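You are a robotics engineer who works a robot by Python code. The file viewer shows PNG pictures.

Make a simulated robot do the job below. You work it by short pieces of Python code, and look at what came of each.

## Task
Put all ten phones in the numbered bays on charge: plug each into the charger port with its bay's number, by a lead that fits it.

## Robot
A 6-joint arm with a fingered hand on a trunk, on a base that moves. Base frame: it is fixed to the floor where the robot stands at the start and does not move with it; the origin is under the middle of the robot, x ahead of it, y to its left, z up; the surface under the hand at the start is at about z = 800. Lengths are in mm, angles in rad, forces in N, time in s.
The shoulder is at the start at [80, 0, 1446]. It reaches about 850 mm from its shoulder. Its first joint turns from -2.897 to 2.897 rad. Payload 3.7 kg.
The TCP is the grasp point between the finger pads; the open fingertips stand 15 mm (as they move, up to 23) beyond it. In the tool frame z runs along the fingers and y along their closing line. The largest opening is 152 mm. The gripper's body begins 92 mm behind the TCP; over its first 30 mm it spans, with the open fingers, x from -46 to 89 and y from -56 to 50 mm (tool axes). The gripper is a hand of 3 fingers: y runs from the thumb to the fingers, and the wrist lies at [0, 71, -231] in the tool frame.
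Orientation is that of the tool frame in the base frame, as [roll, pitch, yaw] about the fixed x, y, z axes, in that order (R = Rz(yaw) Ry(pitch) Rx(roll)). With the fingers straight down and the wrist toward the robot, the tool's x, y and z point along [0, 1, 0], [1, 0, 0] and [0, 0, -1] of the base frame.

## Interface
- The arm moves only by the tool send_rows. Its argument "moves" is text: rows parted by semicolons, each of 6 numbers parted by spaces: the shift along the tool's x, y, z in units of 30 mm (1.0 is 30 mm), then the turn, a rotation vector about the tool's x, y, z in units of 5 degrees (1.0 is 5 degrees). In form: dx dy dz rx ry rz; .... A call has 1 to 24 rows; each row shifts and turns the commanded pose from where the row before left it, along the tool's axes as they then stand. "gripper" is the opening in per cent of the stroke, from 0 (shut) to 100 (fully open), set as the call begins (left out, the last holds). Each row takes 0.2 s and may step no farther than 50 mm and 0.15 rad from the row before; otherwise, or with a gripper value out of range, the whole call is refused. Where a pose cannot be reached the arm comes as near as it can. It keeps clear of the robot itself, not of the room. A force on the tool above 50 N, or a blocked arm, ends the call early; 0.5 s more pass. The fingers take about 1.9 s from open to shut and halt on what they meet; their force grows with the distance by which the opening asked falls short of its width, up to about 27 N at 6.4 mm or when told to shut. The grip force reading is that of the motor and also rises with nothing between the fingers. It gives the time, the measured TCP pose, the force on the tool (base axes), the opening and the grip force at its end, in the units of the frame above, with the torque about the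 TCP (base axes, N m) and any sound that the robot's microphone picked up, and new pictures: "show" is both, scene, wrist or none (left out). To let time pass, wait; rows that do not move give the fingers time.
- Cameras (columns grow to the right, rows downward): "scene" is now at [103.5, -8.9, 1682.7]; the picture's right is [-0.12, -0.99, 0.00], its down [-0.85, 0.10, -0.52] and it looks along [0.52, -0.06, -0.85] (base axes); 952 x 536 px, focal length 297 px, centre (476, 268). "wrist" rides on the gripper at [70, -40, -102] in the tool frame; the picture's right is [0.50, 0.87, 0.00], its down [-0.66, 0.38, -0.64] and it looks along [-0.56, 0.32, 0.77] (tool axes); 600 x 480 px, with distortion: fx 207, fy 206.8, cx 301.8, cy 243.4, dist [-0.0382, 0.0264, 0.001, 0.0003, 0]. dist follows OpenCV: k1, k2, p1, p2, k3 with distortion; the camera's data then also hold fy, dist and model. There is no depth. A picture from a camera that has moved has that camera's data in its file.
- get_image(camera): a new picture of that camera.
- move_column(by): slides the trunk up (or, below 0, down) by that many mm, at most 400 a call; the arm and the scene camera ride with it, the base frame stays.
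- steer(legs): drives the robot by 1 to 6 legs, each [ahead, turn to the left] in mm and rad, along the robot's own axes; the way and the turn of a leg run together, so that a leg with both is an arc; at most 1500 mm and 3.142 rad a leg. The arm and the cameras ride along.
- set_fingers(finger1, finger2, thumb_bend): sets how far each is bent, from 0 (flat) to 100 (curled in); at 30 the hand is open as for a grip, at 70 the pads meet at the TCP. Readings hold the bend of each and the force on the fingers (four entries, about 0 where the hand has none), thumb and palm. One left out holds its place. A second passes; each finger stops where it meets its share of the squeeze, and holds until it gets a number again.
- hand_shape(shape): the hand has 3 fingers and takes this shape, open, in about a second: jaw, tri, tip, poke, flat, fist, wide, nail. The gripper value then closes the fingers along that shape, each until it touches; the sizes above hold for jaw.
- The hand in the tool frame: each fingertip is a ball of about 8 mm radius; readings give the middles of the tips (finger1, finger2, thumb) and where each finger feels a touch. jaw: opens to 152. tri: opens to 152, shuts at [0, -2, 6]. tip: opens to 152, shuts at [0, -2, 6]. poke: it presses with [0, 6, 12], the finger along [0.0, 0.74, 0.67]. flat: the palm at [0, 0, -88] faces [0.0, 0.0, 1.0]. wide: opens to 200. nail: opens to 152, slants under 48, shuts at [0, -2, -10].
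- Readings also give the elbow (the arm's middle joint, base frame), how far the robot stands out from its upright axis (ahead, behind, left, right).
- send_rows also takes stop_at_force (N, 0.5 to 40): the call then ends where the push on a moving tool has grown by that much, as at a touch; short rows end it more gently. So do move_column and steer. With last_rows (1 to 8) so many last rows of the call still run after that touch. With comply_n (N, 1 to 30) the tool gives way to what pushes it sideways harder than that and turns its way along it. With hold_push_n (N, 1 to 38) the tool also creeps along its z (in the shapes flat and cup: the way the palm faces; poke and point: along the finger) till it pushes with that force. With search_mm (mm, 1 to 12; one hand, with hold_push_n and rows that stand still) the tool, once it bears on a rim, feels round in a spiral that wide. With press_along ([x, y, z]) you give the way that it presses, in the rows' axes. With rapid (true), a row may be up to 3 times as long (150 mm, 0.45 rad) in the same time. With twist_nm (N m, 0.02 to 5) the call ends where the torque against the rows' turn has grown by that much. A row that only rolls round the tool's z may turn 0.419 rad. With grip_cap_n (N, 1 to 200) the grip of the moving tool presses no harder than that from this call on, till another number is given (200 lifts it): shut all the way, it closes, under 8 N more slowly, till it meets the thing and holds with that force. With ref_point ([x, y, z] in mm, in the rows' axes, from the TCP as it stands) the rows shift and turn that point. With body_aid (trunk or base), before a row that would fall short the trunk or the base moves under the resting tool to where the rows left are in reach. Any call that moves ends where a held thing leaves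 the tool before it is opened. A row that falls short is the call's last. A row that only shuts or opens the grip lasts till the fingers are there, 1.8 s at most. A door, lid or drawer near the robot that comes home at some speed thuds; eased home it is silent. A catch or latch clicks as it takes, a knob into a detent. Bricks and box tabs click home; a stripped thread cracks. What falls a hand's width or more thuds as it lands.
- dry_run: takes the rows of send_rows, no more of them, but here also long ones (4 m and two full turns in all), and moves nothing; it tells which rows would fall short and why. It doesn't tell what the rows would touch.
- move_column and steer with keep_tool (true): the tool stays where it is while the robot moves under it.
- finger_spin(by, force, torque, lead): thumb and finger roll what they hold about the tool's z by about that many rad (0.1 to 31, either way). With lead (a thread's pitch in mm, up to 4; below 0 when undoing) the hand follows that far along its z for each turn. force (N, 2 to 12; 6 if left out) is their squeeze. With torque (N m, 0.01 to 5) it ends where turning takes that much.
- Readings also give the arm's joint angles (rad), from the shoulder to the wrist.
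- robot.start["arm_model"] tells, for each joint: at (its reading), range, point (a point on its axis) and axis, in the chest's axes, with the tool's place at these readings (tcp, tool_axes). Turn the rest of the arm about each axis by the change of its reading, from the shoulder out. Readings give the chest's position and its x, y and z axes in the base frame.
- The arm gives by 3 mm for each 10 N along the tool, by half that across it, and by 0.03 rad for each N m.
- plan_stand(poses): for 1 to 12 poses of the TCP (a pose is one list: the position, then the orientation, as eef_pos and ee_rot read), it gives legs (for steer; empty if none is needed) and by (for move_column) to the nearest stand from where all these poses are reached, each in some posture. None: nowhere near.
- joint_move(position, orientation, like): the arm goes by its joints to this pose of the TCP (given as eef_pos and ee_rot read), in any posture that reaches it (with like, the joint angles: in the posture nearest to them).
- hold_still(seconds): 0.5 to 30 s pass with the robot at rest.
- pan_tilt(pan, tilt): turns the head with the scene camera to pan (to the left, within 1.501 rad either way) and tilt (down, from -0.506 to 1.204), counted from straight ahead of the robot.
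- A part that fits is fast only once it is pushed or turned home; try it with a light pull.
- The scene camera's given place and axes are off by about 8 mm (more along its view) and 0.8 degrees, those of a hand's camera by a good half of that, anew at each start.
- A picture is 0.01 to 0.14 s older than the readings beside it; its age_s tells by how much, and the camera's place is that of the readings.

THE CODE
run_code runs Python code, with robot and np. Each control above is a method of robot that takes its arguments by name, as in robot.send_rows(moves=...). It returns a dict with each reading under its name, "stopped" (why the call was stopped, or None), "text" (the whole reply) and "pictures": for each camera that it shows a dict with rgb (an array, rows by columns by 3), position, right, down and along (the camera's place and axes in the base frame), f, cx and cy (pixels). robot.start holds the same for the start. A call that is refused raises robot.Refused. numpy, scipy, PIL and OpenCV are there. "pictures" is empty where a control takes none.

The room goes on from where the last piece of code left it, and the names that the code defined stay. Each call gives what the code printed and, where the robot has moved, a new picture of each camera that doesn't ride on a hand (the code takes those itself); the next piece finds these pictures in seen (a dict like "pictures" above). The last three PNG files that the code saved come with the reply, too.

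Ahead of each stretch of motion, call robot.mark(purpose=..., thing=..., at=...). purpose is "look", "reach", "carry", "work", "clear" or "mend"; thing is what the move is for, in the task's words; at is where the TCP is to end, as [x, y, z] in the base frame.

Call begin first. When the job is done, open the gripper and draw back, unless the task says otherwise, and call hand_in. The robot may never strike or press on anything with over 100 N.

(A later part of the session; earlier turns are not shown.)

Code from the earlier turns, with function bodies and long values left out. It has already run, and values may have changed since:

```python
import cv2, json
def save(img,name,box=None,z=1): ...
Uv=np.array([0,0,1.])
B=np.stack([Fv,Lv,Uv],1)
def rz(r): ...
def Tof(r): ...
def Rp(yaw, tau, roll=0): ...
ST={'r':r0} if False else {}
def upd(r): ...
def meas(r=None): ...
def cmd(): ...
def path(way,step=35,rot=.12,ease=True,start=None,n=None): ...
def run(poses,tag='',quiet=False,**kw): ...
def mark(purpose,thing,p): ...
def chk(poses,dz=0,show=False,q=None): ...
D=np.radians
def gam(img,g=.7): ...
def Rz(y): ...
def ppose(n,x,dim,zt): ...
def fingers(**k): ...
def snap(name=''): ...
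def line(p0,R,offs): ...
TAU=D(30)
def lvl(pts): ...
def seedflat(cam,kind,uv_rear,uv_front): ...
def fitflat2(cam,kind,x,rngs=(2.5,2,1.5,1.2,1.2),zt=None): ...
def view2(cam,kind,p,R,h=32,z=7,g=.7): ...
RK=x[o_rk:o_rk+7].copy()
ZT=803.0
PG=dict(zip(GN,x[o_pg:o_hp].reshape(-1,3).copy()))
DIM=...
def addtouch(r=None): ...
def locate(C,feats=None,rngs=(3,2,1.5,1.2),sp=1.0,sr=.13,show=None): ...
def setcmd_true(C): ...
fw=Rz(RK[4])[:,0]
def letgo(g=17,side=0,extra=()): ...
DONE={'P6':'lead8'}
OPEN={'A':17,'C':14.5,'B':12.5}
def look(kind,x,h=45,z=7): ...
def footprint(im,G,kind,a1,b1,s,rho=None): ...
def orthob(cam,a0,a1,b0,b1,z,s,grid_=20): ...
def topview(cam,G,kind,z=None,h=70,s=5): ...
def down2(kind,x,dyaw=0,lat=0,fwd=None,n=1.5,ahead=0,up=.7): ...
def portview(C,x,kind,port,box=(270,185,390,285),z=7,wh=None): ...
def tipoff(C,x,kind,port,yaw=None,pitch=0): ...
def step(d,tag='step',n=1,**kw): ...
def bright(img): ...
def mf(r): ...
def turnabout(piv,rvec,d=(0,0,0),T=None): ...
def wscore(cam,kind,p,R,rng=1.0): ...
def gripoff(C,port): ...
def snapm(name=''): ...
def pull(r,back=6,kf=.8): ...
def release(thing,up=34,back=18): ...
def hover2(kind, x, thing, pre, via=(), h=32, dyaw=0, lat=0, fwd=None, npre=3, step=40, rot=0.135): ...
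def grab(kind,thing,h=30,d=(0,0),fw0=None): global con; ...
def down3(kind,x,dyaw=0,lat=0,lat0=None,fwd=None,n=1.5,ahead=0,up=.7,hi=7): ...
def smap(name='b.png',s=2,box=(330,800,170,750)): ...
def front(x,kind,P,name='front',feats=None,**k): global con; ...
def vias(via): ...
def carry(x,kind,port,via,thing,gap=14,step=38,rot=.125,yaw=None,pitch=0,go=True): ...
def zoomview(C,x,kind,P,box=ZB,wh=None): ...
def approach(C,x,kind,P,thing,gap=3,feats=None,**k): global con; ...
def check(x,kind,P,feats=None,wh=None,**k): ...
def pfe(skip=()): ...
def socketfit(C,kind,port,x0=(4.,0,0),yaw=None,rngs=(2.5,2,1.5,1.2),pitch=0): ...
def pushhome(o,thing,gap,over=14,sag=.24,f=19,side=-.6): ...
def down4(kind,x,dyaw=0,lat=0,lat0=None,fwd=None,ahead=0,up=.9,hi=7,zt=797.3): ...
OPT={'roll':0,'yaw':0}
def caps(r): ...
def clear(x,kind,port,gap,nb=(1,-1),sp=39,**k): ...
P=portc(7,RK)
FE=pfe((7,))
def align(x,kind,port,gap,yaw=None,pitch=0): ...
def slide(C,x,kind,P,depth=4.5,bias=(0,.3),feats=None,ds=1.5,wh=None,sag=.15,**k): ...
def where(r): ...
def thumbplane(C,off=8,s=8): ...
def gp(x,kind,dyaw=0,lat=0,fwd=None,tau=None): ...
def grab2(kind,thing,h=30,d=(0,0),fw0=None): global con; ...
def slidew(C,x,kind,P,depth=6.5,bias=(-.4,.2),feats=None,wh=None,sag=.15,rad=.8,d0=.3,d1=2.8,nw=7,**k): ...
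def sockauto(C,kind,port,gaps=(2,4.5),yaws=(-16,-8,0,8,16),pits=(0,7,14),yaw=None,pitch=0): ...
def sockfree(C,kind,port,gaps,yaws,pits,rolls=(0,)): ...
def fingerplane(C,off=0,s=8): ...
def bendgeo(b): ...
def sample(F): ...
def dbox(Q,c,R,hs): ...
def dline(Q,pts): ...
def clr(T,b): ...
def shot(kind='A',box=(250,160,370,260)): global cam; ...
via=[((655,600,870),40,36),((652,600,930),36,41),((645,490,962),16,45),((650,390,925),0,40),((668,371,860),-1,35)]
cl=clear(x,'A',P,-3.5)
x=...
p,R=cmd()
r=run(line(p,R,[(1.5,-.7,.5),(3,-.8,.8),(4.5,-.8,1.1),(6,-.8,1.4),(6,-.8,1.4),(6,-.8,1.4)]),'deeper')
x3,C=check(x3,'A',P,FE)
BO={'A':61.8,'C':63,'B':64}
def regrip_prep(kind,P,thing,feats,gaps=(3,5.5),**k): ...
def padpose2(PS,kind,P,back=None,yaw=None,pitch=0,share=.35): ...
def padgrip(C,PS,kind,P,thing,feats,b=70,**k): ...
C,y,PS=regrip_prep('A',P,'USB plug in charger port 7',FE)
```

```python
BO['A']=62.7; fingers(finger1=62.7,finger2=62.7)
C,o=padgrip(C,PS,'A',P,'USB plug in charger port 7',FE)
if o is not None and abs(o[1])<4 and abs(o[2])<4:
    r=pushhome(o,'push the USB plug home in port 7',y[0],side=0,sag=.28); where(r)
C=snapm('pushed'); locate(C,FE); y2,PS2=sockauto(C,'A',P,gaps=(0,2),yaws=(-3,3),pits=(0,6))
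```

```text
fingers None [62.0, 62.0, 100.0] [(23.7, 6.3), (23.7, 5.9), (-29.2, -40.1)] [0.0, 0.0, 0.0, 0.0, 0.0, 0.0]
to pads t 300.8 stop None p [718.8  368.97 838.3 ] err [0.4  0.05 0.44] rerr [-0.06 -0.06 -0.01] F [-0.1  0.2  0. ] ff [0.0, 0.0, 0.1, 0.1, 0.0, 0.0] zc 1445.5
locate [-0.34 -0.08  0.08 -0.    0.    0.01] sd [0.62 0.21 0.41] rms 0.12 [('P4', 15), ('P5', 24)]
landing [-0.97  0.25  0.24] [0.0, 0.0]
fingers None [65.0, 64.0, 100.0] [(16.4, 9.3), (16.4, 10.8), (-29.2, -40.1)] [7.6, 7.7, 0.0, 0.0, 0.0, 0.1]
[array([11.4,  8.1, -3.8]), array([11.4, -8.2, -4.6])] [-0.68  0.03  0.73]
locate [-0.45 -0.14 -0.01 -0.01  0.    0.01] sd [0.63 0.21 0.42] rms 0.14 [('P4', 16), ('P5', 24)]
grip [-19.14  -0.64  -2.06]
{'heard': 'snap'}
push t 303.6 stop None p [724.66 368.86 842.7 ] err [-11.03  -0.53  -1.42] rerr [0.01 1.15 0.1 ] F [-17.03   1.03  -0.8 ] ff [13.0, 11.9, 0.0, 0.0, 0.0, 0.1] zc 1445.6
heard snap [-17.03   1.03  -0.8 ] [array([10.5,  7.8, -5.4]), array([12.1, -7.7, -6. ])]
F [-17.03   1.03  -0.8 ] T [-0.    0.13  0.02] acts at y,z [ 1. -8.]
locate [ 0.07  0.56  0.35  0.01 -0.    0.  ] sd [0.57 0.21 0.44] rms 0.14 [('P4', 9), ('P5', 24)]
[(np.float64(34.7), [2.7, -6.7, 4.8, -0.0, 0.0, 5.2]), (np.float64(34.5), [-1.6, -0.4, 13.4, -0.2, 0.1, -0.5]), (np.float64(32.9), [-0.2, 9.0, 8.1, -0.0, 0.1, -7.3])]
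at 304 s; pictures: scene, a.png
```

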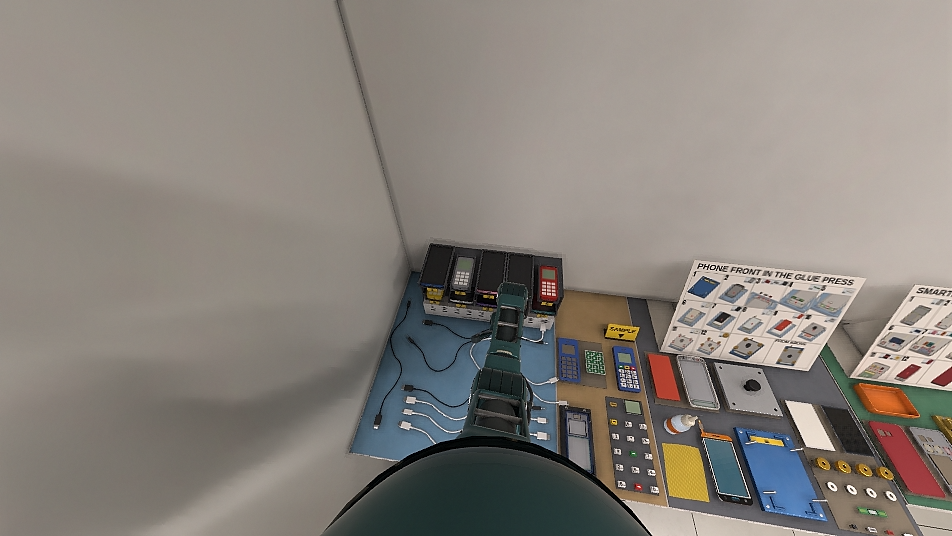

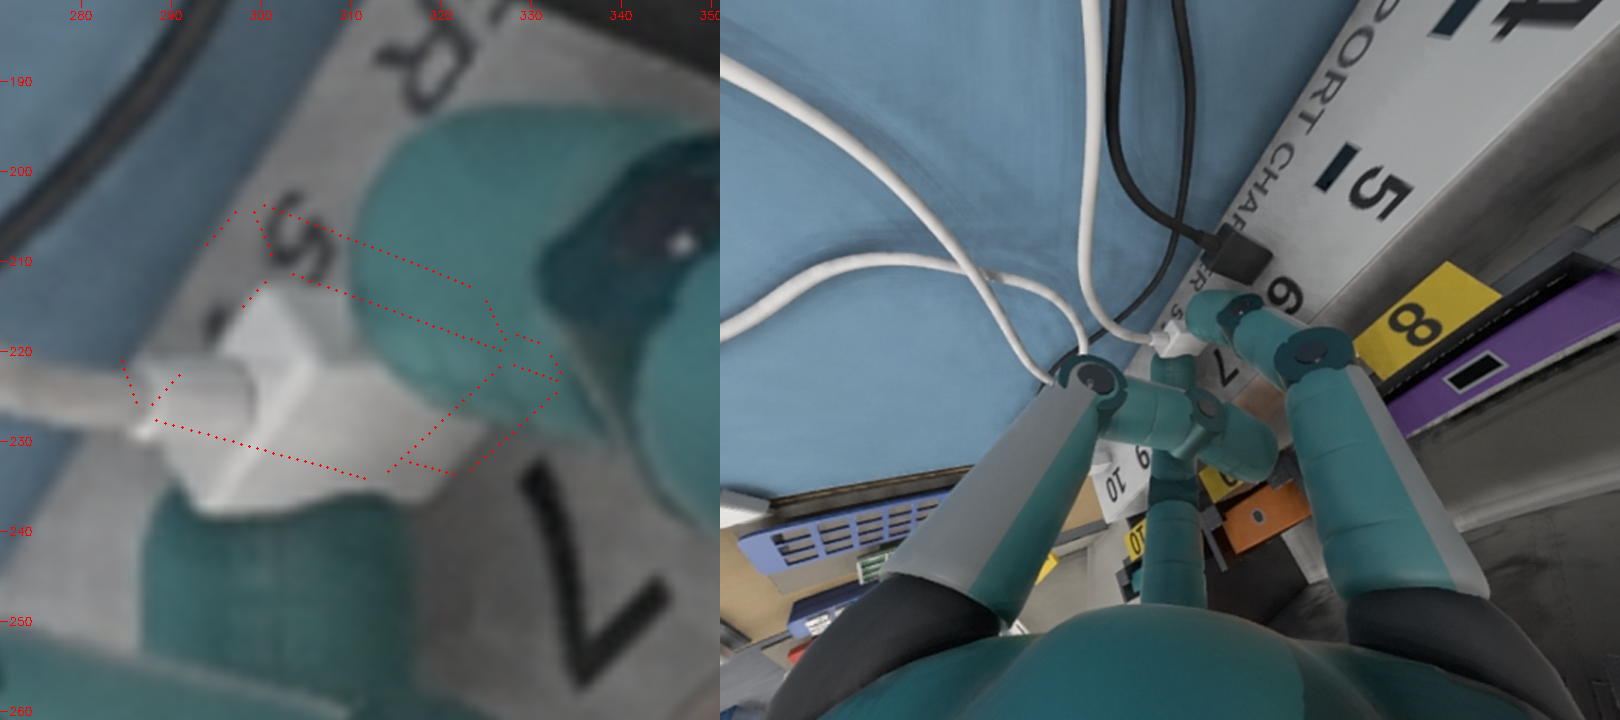

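```python
r=pull(r,5,kf=.72); F=mf(r)
if F[0]>1.5: DONE['P7']='lead5'
Rn=Rp(D(-5),D(45)); 
for p_ in ((726.6,610.5,809.8),(682,614,809.8)): print(chk(path([(np.array([700,480,890.]),Rp(0,D(38))),(np.array(p_),Rn)]))[:2])
for a in (680,672):
    G=gp([a,627,D(85)],'A',0,0,18)
    for dz in (0,-30,-60): print(a,dz,chk(path([(np.array([640,500,890.]),Rp(D(40),D(38))),G]),dz=dz)[:2])
for p_,yw,tau in (((600,660,950),85,45),((540,660,1030),85,55),((520,650,1100),85,65),((520,650,1100),60,70),((540,520,1060),30,65),((600,380,980),10,50)):
    print(p_,yw,tau,chk(path([(np.array([640,500,890.]),Rp(D(40),D(38))),(np.array(p_,float),Rp(D(yw),D(tau)))]))[:2])
```

```text
pull t 304.7 stop None p [721.8  370.06 841.3 ] err [ 3.36 -0.01  0.14] rerr [-0.06 -0.17  0.05] F [ 2.92 -1.62 -1.6 ] ff [6.0, 6.8, 0.0, 0.0, 0.1, 0.1] zc 1445.8
pull force [ 3.38 -1.04 -1.23] None
(np.float64(0.292), np.float64(0.0))
(np.float64(0.292), np.float64(0.0))
680 0 (np.float64(0.0), np.float64(0.025))
680 -30 (np.float64(0.137), np.float64(0.0))
680 -60 (np.float64(0.025), np.float64(0.0))
672 0 (np.float64(0.249), np.float64(0.0))
672 -30 (np.float64(0.137), np.float64(0.0))
672 -60 (np.float64(0.025), np.float64(0.0))
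(600, 660, 950) 85 45 (np.float64(0.185), np.float64(0.0))
(540, 660, 1030) 85 55 (np.float64(0.0), np.float64(0.003))
(520, 650, 1100) 85 65 (np.float64(0.0), np.float64(0.172))
(520, 650, 1100) 60 70 (np.float64(0.107), np.float64(0.0))
(540, 520, 1060) 30 65 (np.float64(0.051), np.float64(0.0))
(600, 380, 980) 10 50 (np.float64(0.164), np.float64(0.0))
at 305 s; pictures: scene
```

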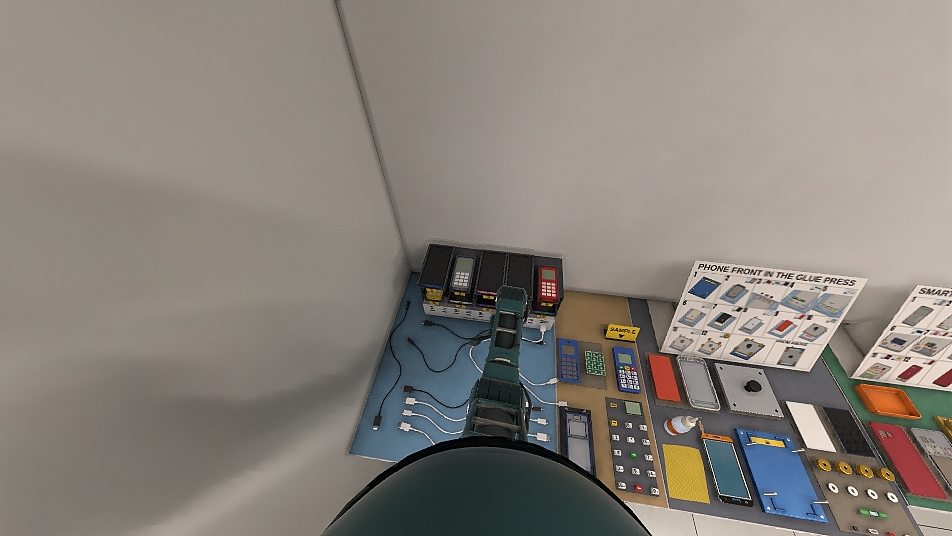

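```python
def release(thing,up=34,back=18,b=62.7):
    p,R=cmd(); mark('clear',thing,p-fw*back+Uv*up); r=fingers(finger1=b,finger2=b); return [(p-fw*3+Uv*12,R),(p-fw*back+Uv*up,R)]
pre=release('USB plug in port 7')
Tn=np.array([726.6,612.5,809.8]); mark('reach','USB plug of the black lead by the rack',Tn)
ps=path(pre+[(np.array([695,470,885.]),Rp(D(-2),D(37))),(np.array([708,590,862.]),Rp(D(-5),D(44))),(Tn+[-6,0,26],Rn)],step=38); print(len(ps),chk(ps)[:2])
r=run(ps,'over'); fingers(finger1=65.5,finger2=65.5)
C=snap('A9'); locate(C,pfe()); setcmd_true(C); cam=C['cam']
x9,e,a_,b_=fitflat2(cam,'A',PG['A9']); print(x9,e,a_,b_)
save(np.hstack([view2(cam,'A',*ppose(0,x9,DIM['A'],ZT),h=40,z=9,g=.5),cv2.resize(gam(C['rgb'],.7),(900,720),interpolation=cv2.INTER_CUBIC)]),'a.png'); S=smap(box=(380,800,130,700))
```

```text
fingers None [62.0, 62.0, 99.0] [(23.4, 6.8), (23.5, 6.9), (-29.9, -39.8)] [0.1, 0.0, 0.0, 0.0, 0.1, 0.1]
10 (np.float64(0.212), np.float64(0.0))
over t 308.3 stop None p [720.53 610.93 836.7 ] err [-0.07 -1.57  0.9 ] rerr [-0.16  0.12 -0.21] F [ 0.12 -0.34  0.3 ] ff [0.0, 0.1, 0.0, 0.1, 0.0, 0.0] zc 1446.0
fingers None [65.0, 65.0, 100.0] [(18.3, 6.5), (17.9, 6.0), (-28.7, -39.2)] [0.1, 0.0, 0.1, 0.1, 0.0, 0.0]
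locate [ 0.28 -1.02  0.61  0.12 -0.01  0.03] sd [0.41 0.49 0.2 ] rms 0.55 [('P1', 13), ('P4', 24), ('P5', 24), ('P9', 15)]
[718.39 627.02   1.52] 0.67 153 169
at 309 s; pictures: scene, a.png, b.png
```

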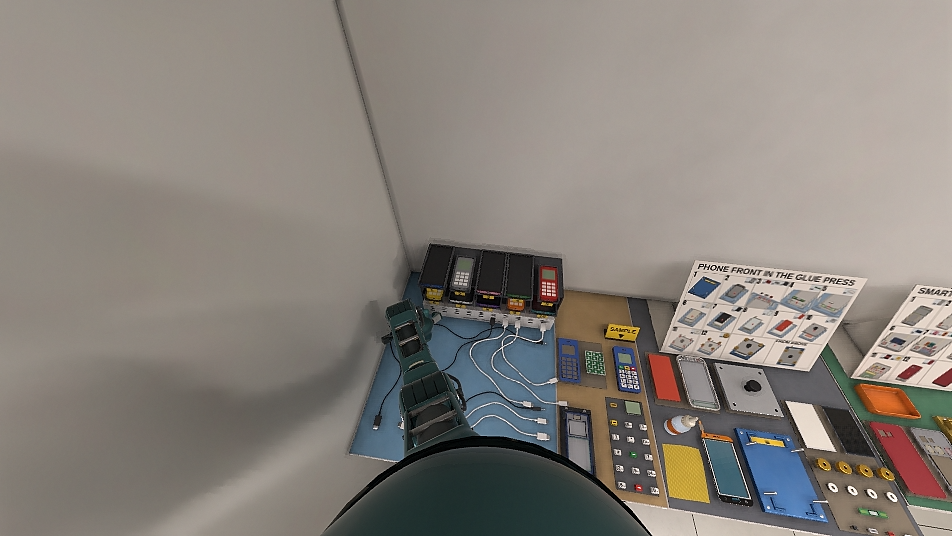

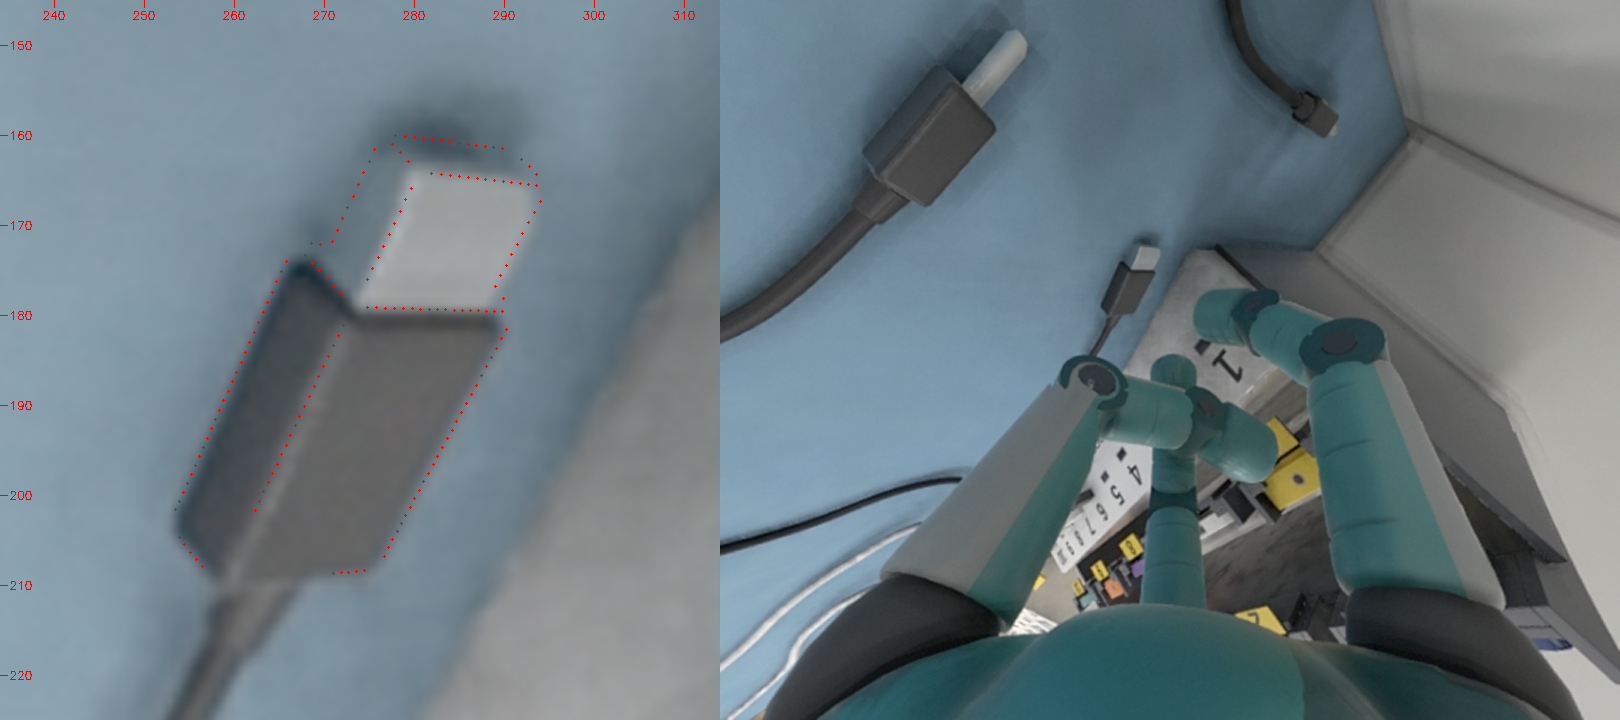

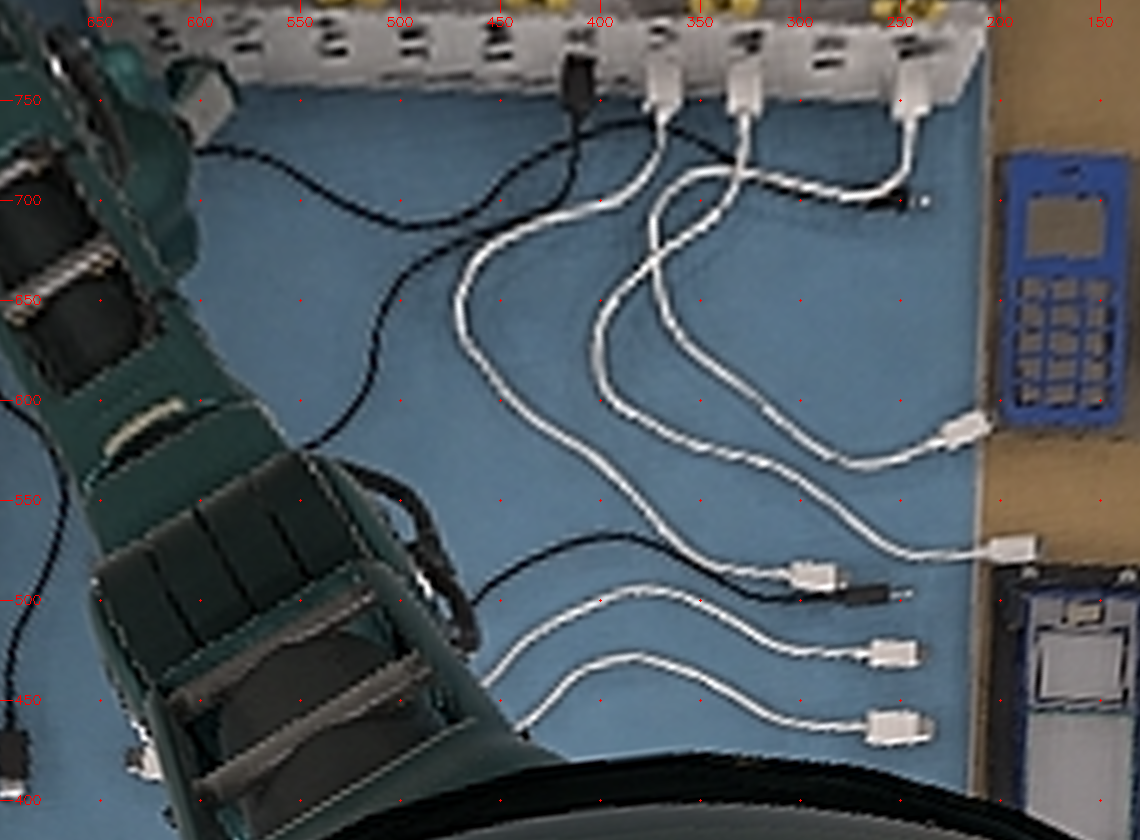

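```python
Rn=Rp(D(-3),D(45)); Tn=np.array([726.6,615.5,810.3]); mark('work','slide the USB plug away from the rack',Tn+[-51,-7,0])
r=run(path([(Tn+[0,0,14],Rn),(Tn,Rn)],step=9),'behind',stop_at_force=4); 
if not r['stopped']:
    r=run(path([(Tn+[-51,-7,0],Rn)],step=10),'rake'); print(r.get('touch'))
    p,R=cmd(); xg=np.array([671,620,D(88)])
    try: x9=hover2('A',xg,'USB plug of the black lead',[(p+[3,0,6],R),(p+[2,-3,26],R)],via=[((664,600,850),45)],h=33)
    except AssertionError: print('reach')
    C=shot()
```

```text
behind t 310.7 stop None p [726.26 617.36 810.1 ] err [-0.34  1.86 -0.2 ] rerr [-0.12 -0.06 -0.15] F [-0.52  0.15  0.6 ] ff [0.0, 0.0, 0.1, 0.0, 0.1, 0.0] zc 1446.0
rake t 312.4 stop None p [675.4  610.92 810.3 ] err [-0.2   2.42  0.  ] rerr [-0.17  0.11 -0.04] F [-0.4  -0.19 -0.9 ] ff [0.0, 0.1, 0.1, 0.1, 0.1, 0.0] zc 1446.0
None
hover rows 15 (np.float64(0.181), np.float64(0.01))
reach
at 312 s; pictures: scene, a.png
```

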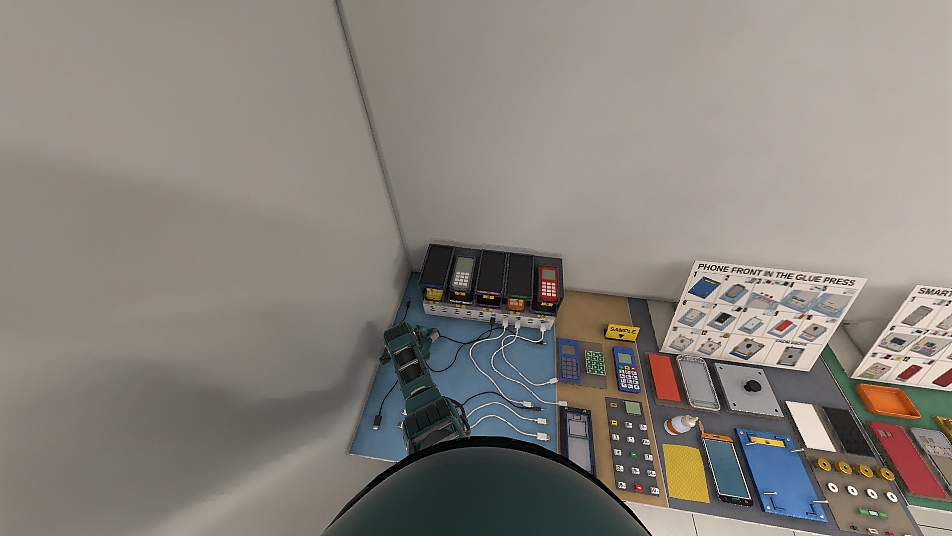

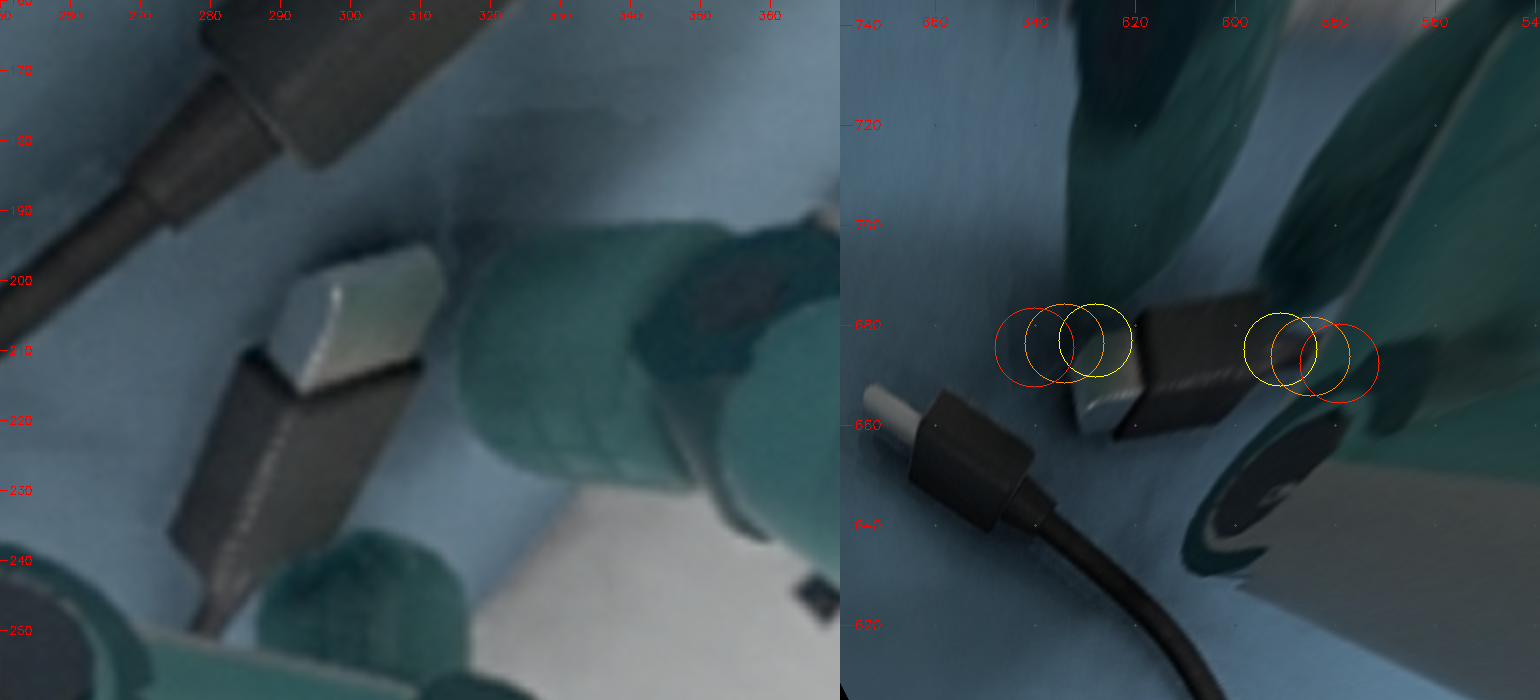

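```python
def column(by):
    p,R=cmd(); z0=ST['r']['chest position'][2]; r=upd(robot.move_column(by=by)); dz=r['chest position'][2]-z0
    ST['cmd']=Tof(r); print('column',r['stopped'],round(dz,1),'expected',p+[0,0,dz],'meas',meas()[0])
    ST['cmd']=(B@((p+[0,0,dz]+meas()[0])/2),B@R); return r
x9,e,a_,b_=fitflat2(cam,'A',seedflat(cam,'A',(291,243),(301.5,214))); print(x9[:2],np.degrees(x9[2]),e,a_,b_)
p,R=cmd(); G=gp(x9,'A',D(-4),0,18); H=(G[0]+[0,0,33+35],G[1])
ps=path([(p+[3,0,6],R),(p+[2,-3,28],R),(np.array([668,600,858.]),Rp(D(40),D(38))),H],step=38,rot=.135); print(len(ps),chk(ps)[:2]); q=chk(ps)[2][-1]; print(chk([(G[0]+[0,0,33],G[1]),G],dz=-35,q=q))
save(np.hstack([view2(cam,'A',*ppose(0,x9,DIM['A'],ZT),h=35,z=10,g=.5),topview(cam,G,'A')]),'a.png')
```

```text
[668.11 622.31] 99.7183759646957 0.84 143 161
16 (np.float64(0.429), np.float64(0.0))
(np.float64(0.549), np.float64(0.0), array([[-0.29,  0.5 ,  0.  ,  0.93, -0.1 , -1.46, -1.35],
       [-0.29,  0.57,  0.  ,  0.68, -0.11, -1.27, -1.33]]))
at 312 s; pictures: a.png
```

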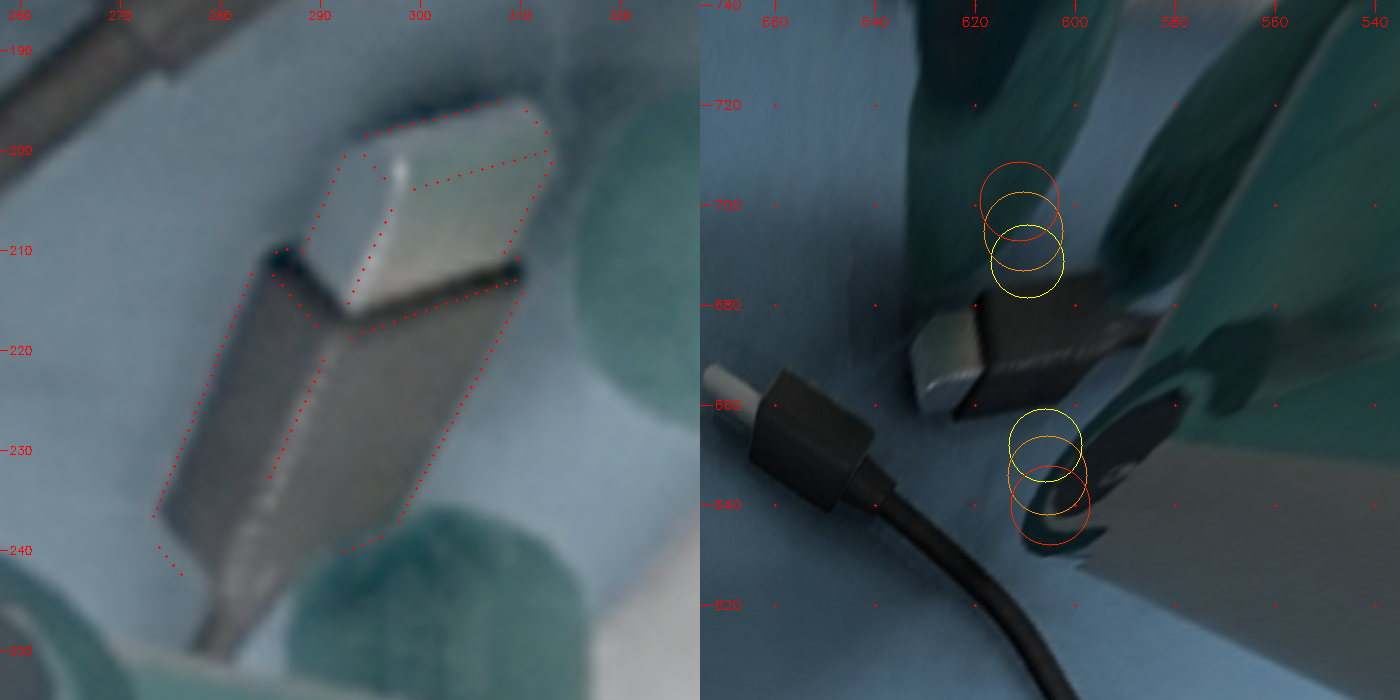

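```python
import inspect
S=smap(); save(S['rgb'],'c.png',z=1.6)
print([ (p.round(0)) for p,R in ps])
```

```text
[array([678., 608., 827.]), array([677., 606., 840.]), array([675., 605., 844.]), array([673., 604., 847.]), array([672., 603., 850.]), array([670., 602., 853.]), array([669., 600., 857.]), array([668., 600., 858.]), array([669., 601., 859.]), array([669., 602., 860.]), array([669., 602., 861.]), array([670., 603., 861.]), array([670., 603., 862.]), array([670., 604., 863.]), array([671., 604., 863.]), array([671., 605., 864.])]
at 312 s; pictures: b.png, c.png
```

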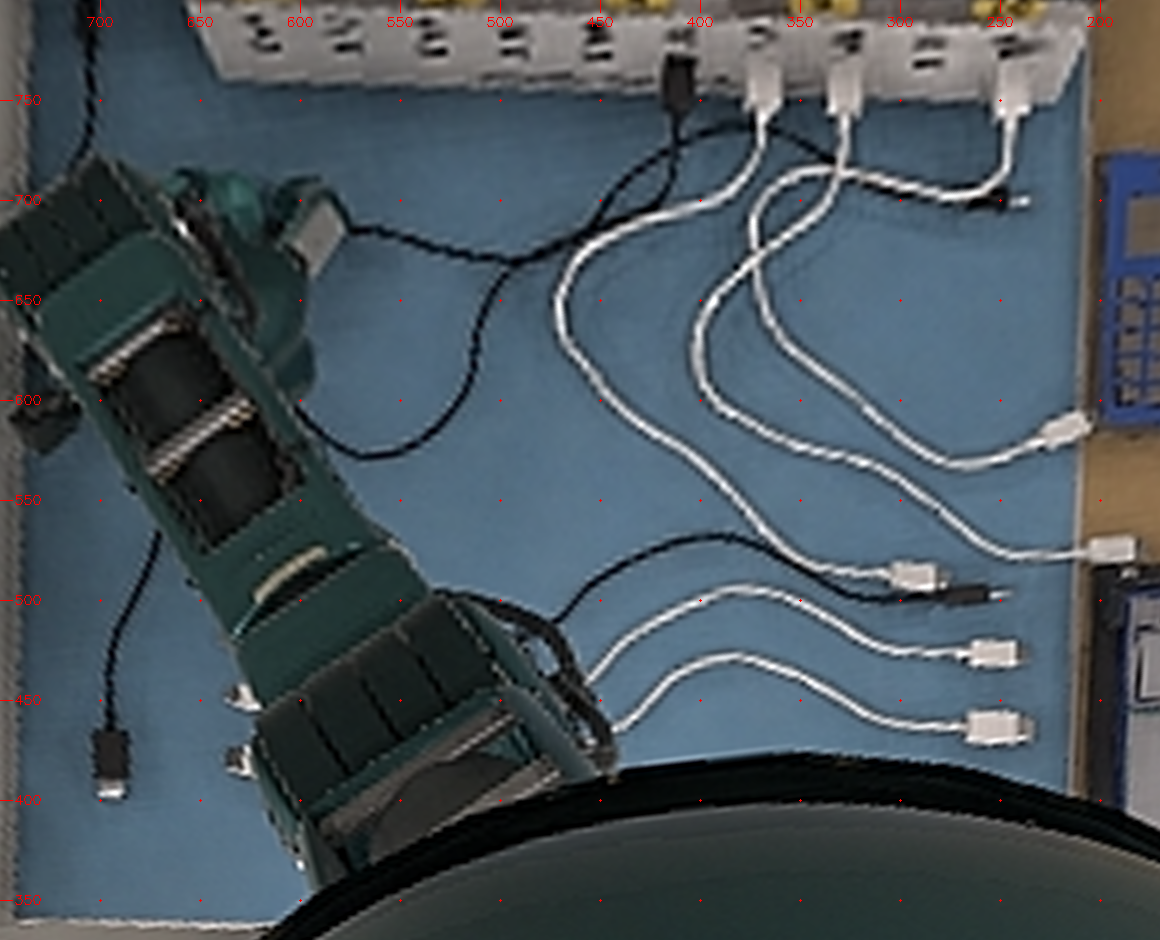

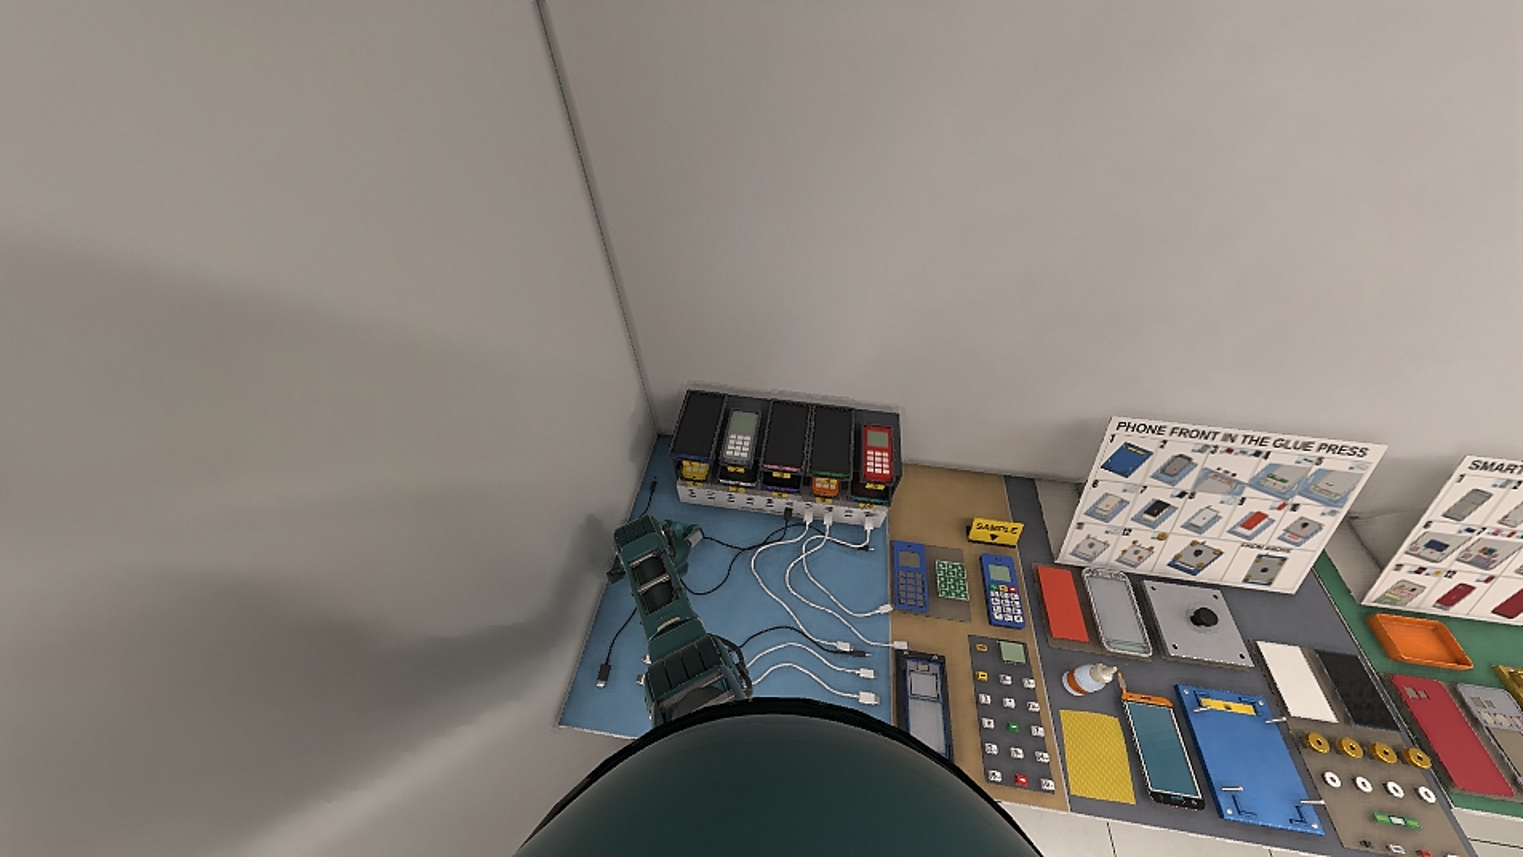

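```python
print(G[0],H[0],chk(ps)[:2])
mark('reach','USB-A plug of a black round-pin lead',G[0])
run(ps[:3],'rise',quiet=True); r=run(ps[3:],'hover',gripper=OPEN['A']); fingers(thumb_bend=100); column(-35)
x9=look('A',x9)
```

```text
[670.66 604.5  795.6 ] [670.66 604.5  863.6 ] (np.float64(0.429), np.float64(0.0))
hover t 316.2 stop None p [670.07 605.82 864.1 ] err [-0.6   1.31  0.5 ] rerr [-0.09 -0.18  0.14] F [-0.14 -0.02  0.6 ] ff [0.0, 0.0, 0.1, 0.0, 0.1, 0.0] zc 1446.0
fingers None [69.0, 69.0, 95.0] [(21.4, -9.6), (20.4, -9.6), (-25.2, -34.9)] [0.0, 0.1, 0.1, 0.0, 0.0, 0.0]
column None -32.6 expected [670.66 604.5  831.  ] meas [670.78 605.27 827.7 ]
plug [669.28 620.85] 99.0 shift [ 1.17 -1.45] 0.96 157 165
at 318 s; pictures: scene, a.png
```

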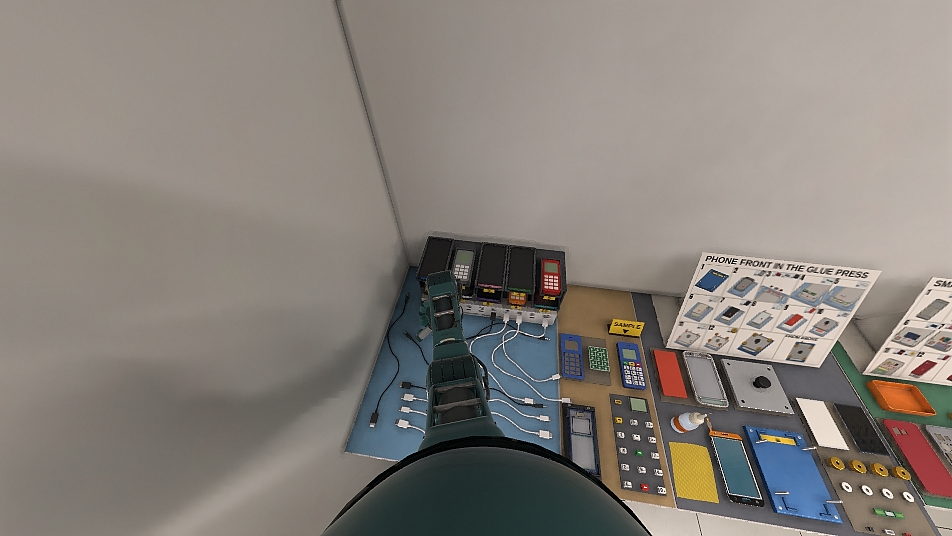

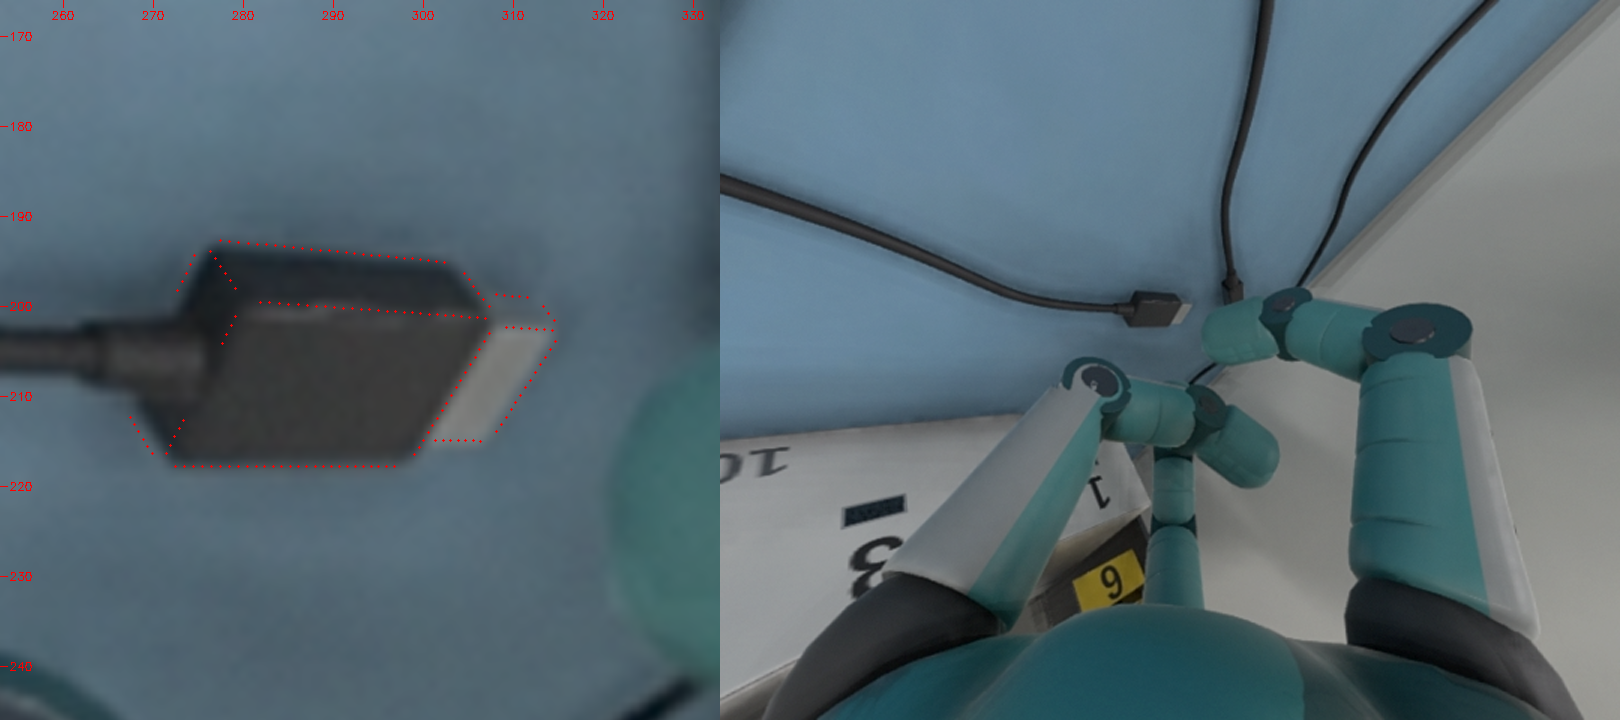

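```python
print(chk([gp(x9,'A',D(-3),0,18)])[:2], chk([gp(x9,'A',D(0),0,18)])[:2])
ok=down4('A',x9,D(-3),0,None,18,up=1.0)
```

```text
(np.float64(0.603), np.float64(0.0)) (np.float64(0.548), np.float64(0.0))
{'a touch in row 6; it went on from row 7': ''}
touch t 321.9 stop None p [671.03 603.3  797.6 ] err [-0.69  0.27  3.1 ] rerr [0.01 0.   0.23] F [ 0.2  0.1 -0.8] ff [0.1, 0.0, 0.0, 0.0, 0.0, 0.1] zc 1410.9
z 797.9 ok True []
at 322 s; pictures: scene, b.png
```

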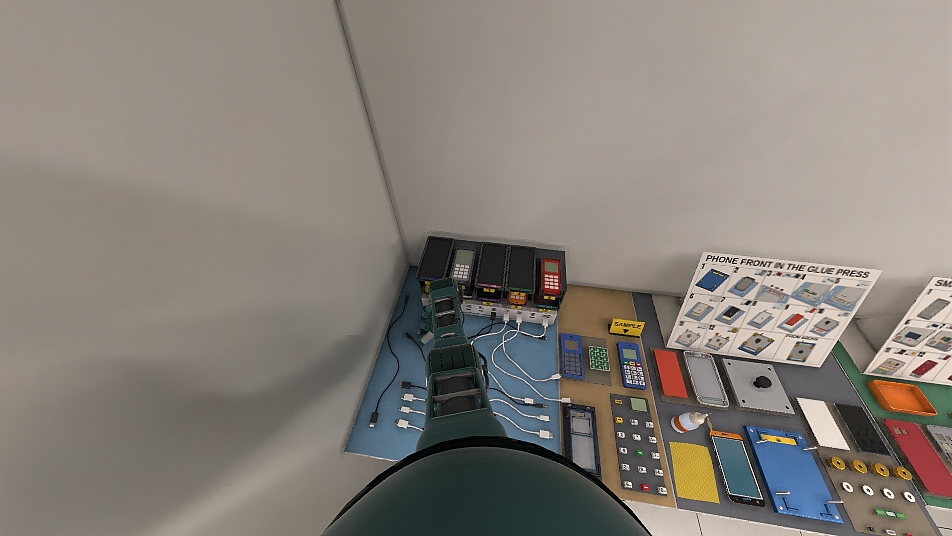

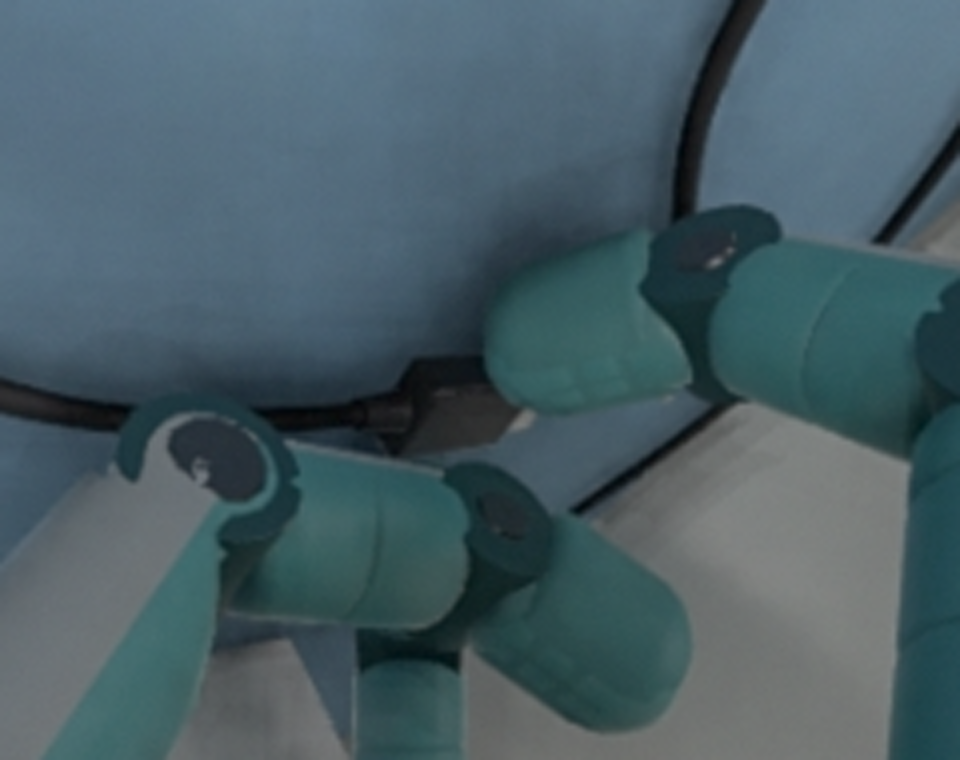

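```python
x=grab2('A','USB-A plug of a black round-pin lead',h=26,fw0=17.5)
```

```text
fingers None [71.0, 72.0, 100.0] [(17.9, -8.7), (16.3, -9.4), (-29.7, -41.4)] [13.0, 12.9, 0.0, 0.0, 0.0, 0.0]
closed [array([ 3.3, 15.6, 11.9]), array([  2.3, -14.1,  12.2])] [-0.09 -0.03  0.11]
lift t 324.5 stop None p [671.26 603.76 822.9 ] err [-0.46  0.73  2.4 ] rerr [ 0.02 -0.06  0.17] F [-0.22  0.04  0.  ] ff [12.7, 12.6, 0.0, 0.1, 0.1, 0.0] zc 1410.9
[array([ 2.7, 16.5, 12.1]), array([  1. , -12.9,  12.7])] [array([6.4, 9.4, 7.4]), array([ 4. , -7.4,  8.5])]
con [5.17 1.4  7.95]
[(17.0, [17.1, -0.4, 8.0, -8.0, -0.8, -1.1]), (16.9, [17.2, -0.6, 7.8, -8.6, -1.7, -3.6]), (13.8, [19.6, 1.8, 8.9, 1.1, 2.3, -4.9])]
held [17.05 -0.4   8.02 -7.8  -0.75 -1.43  0.97] rms 0.38 n 50 sd [0.68 0.44 0.43 0.67 0.73 2.13] contact in plug [-12.    0.2  -0.2]
at 325 s; pictures: scene, a.png
```

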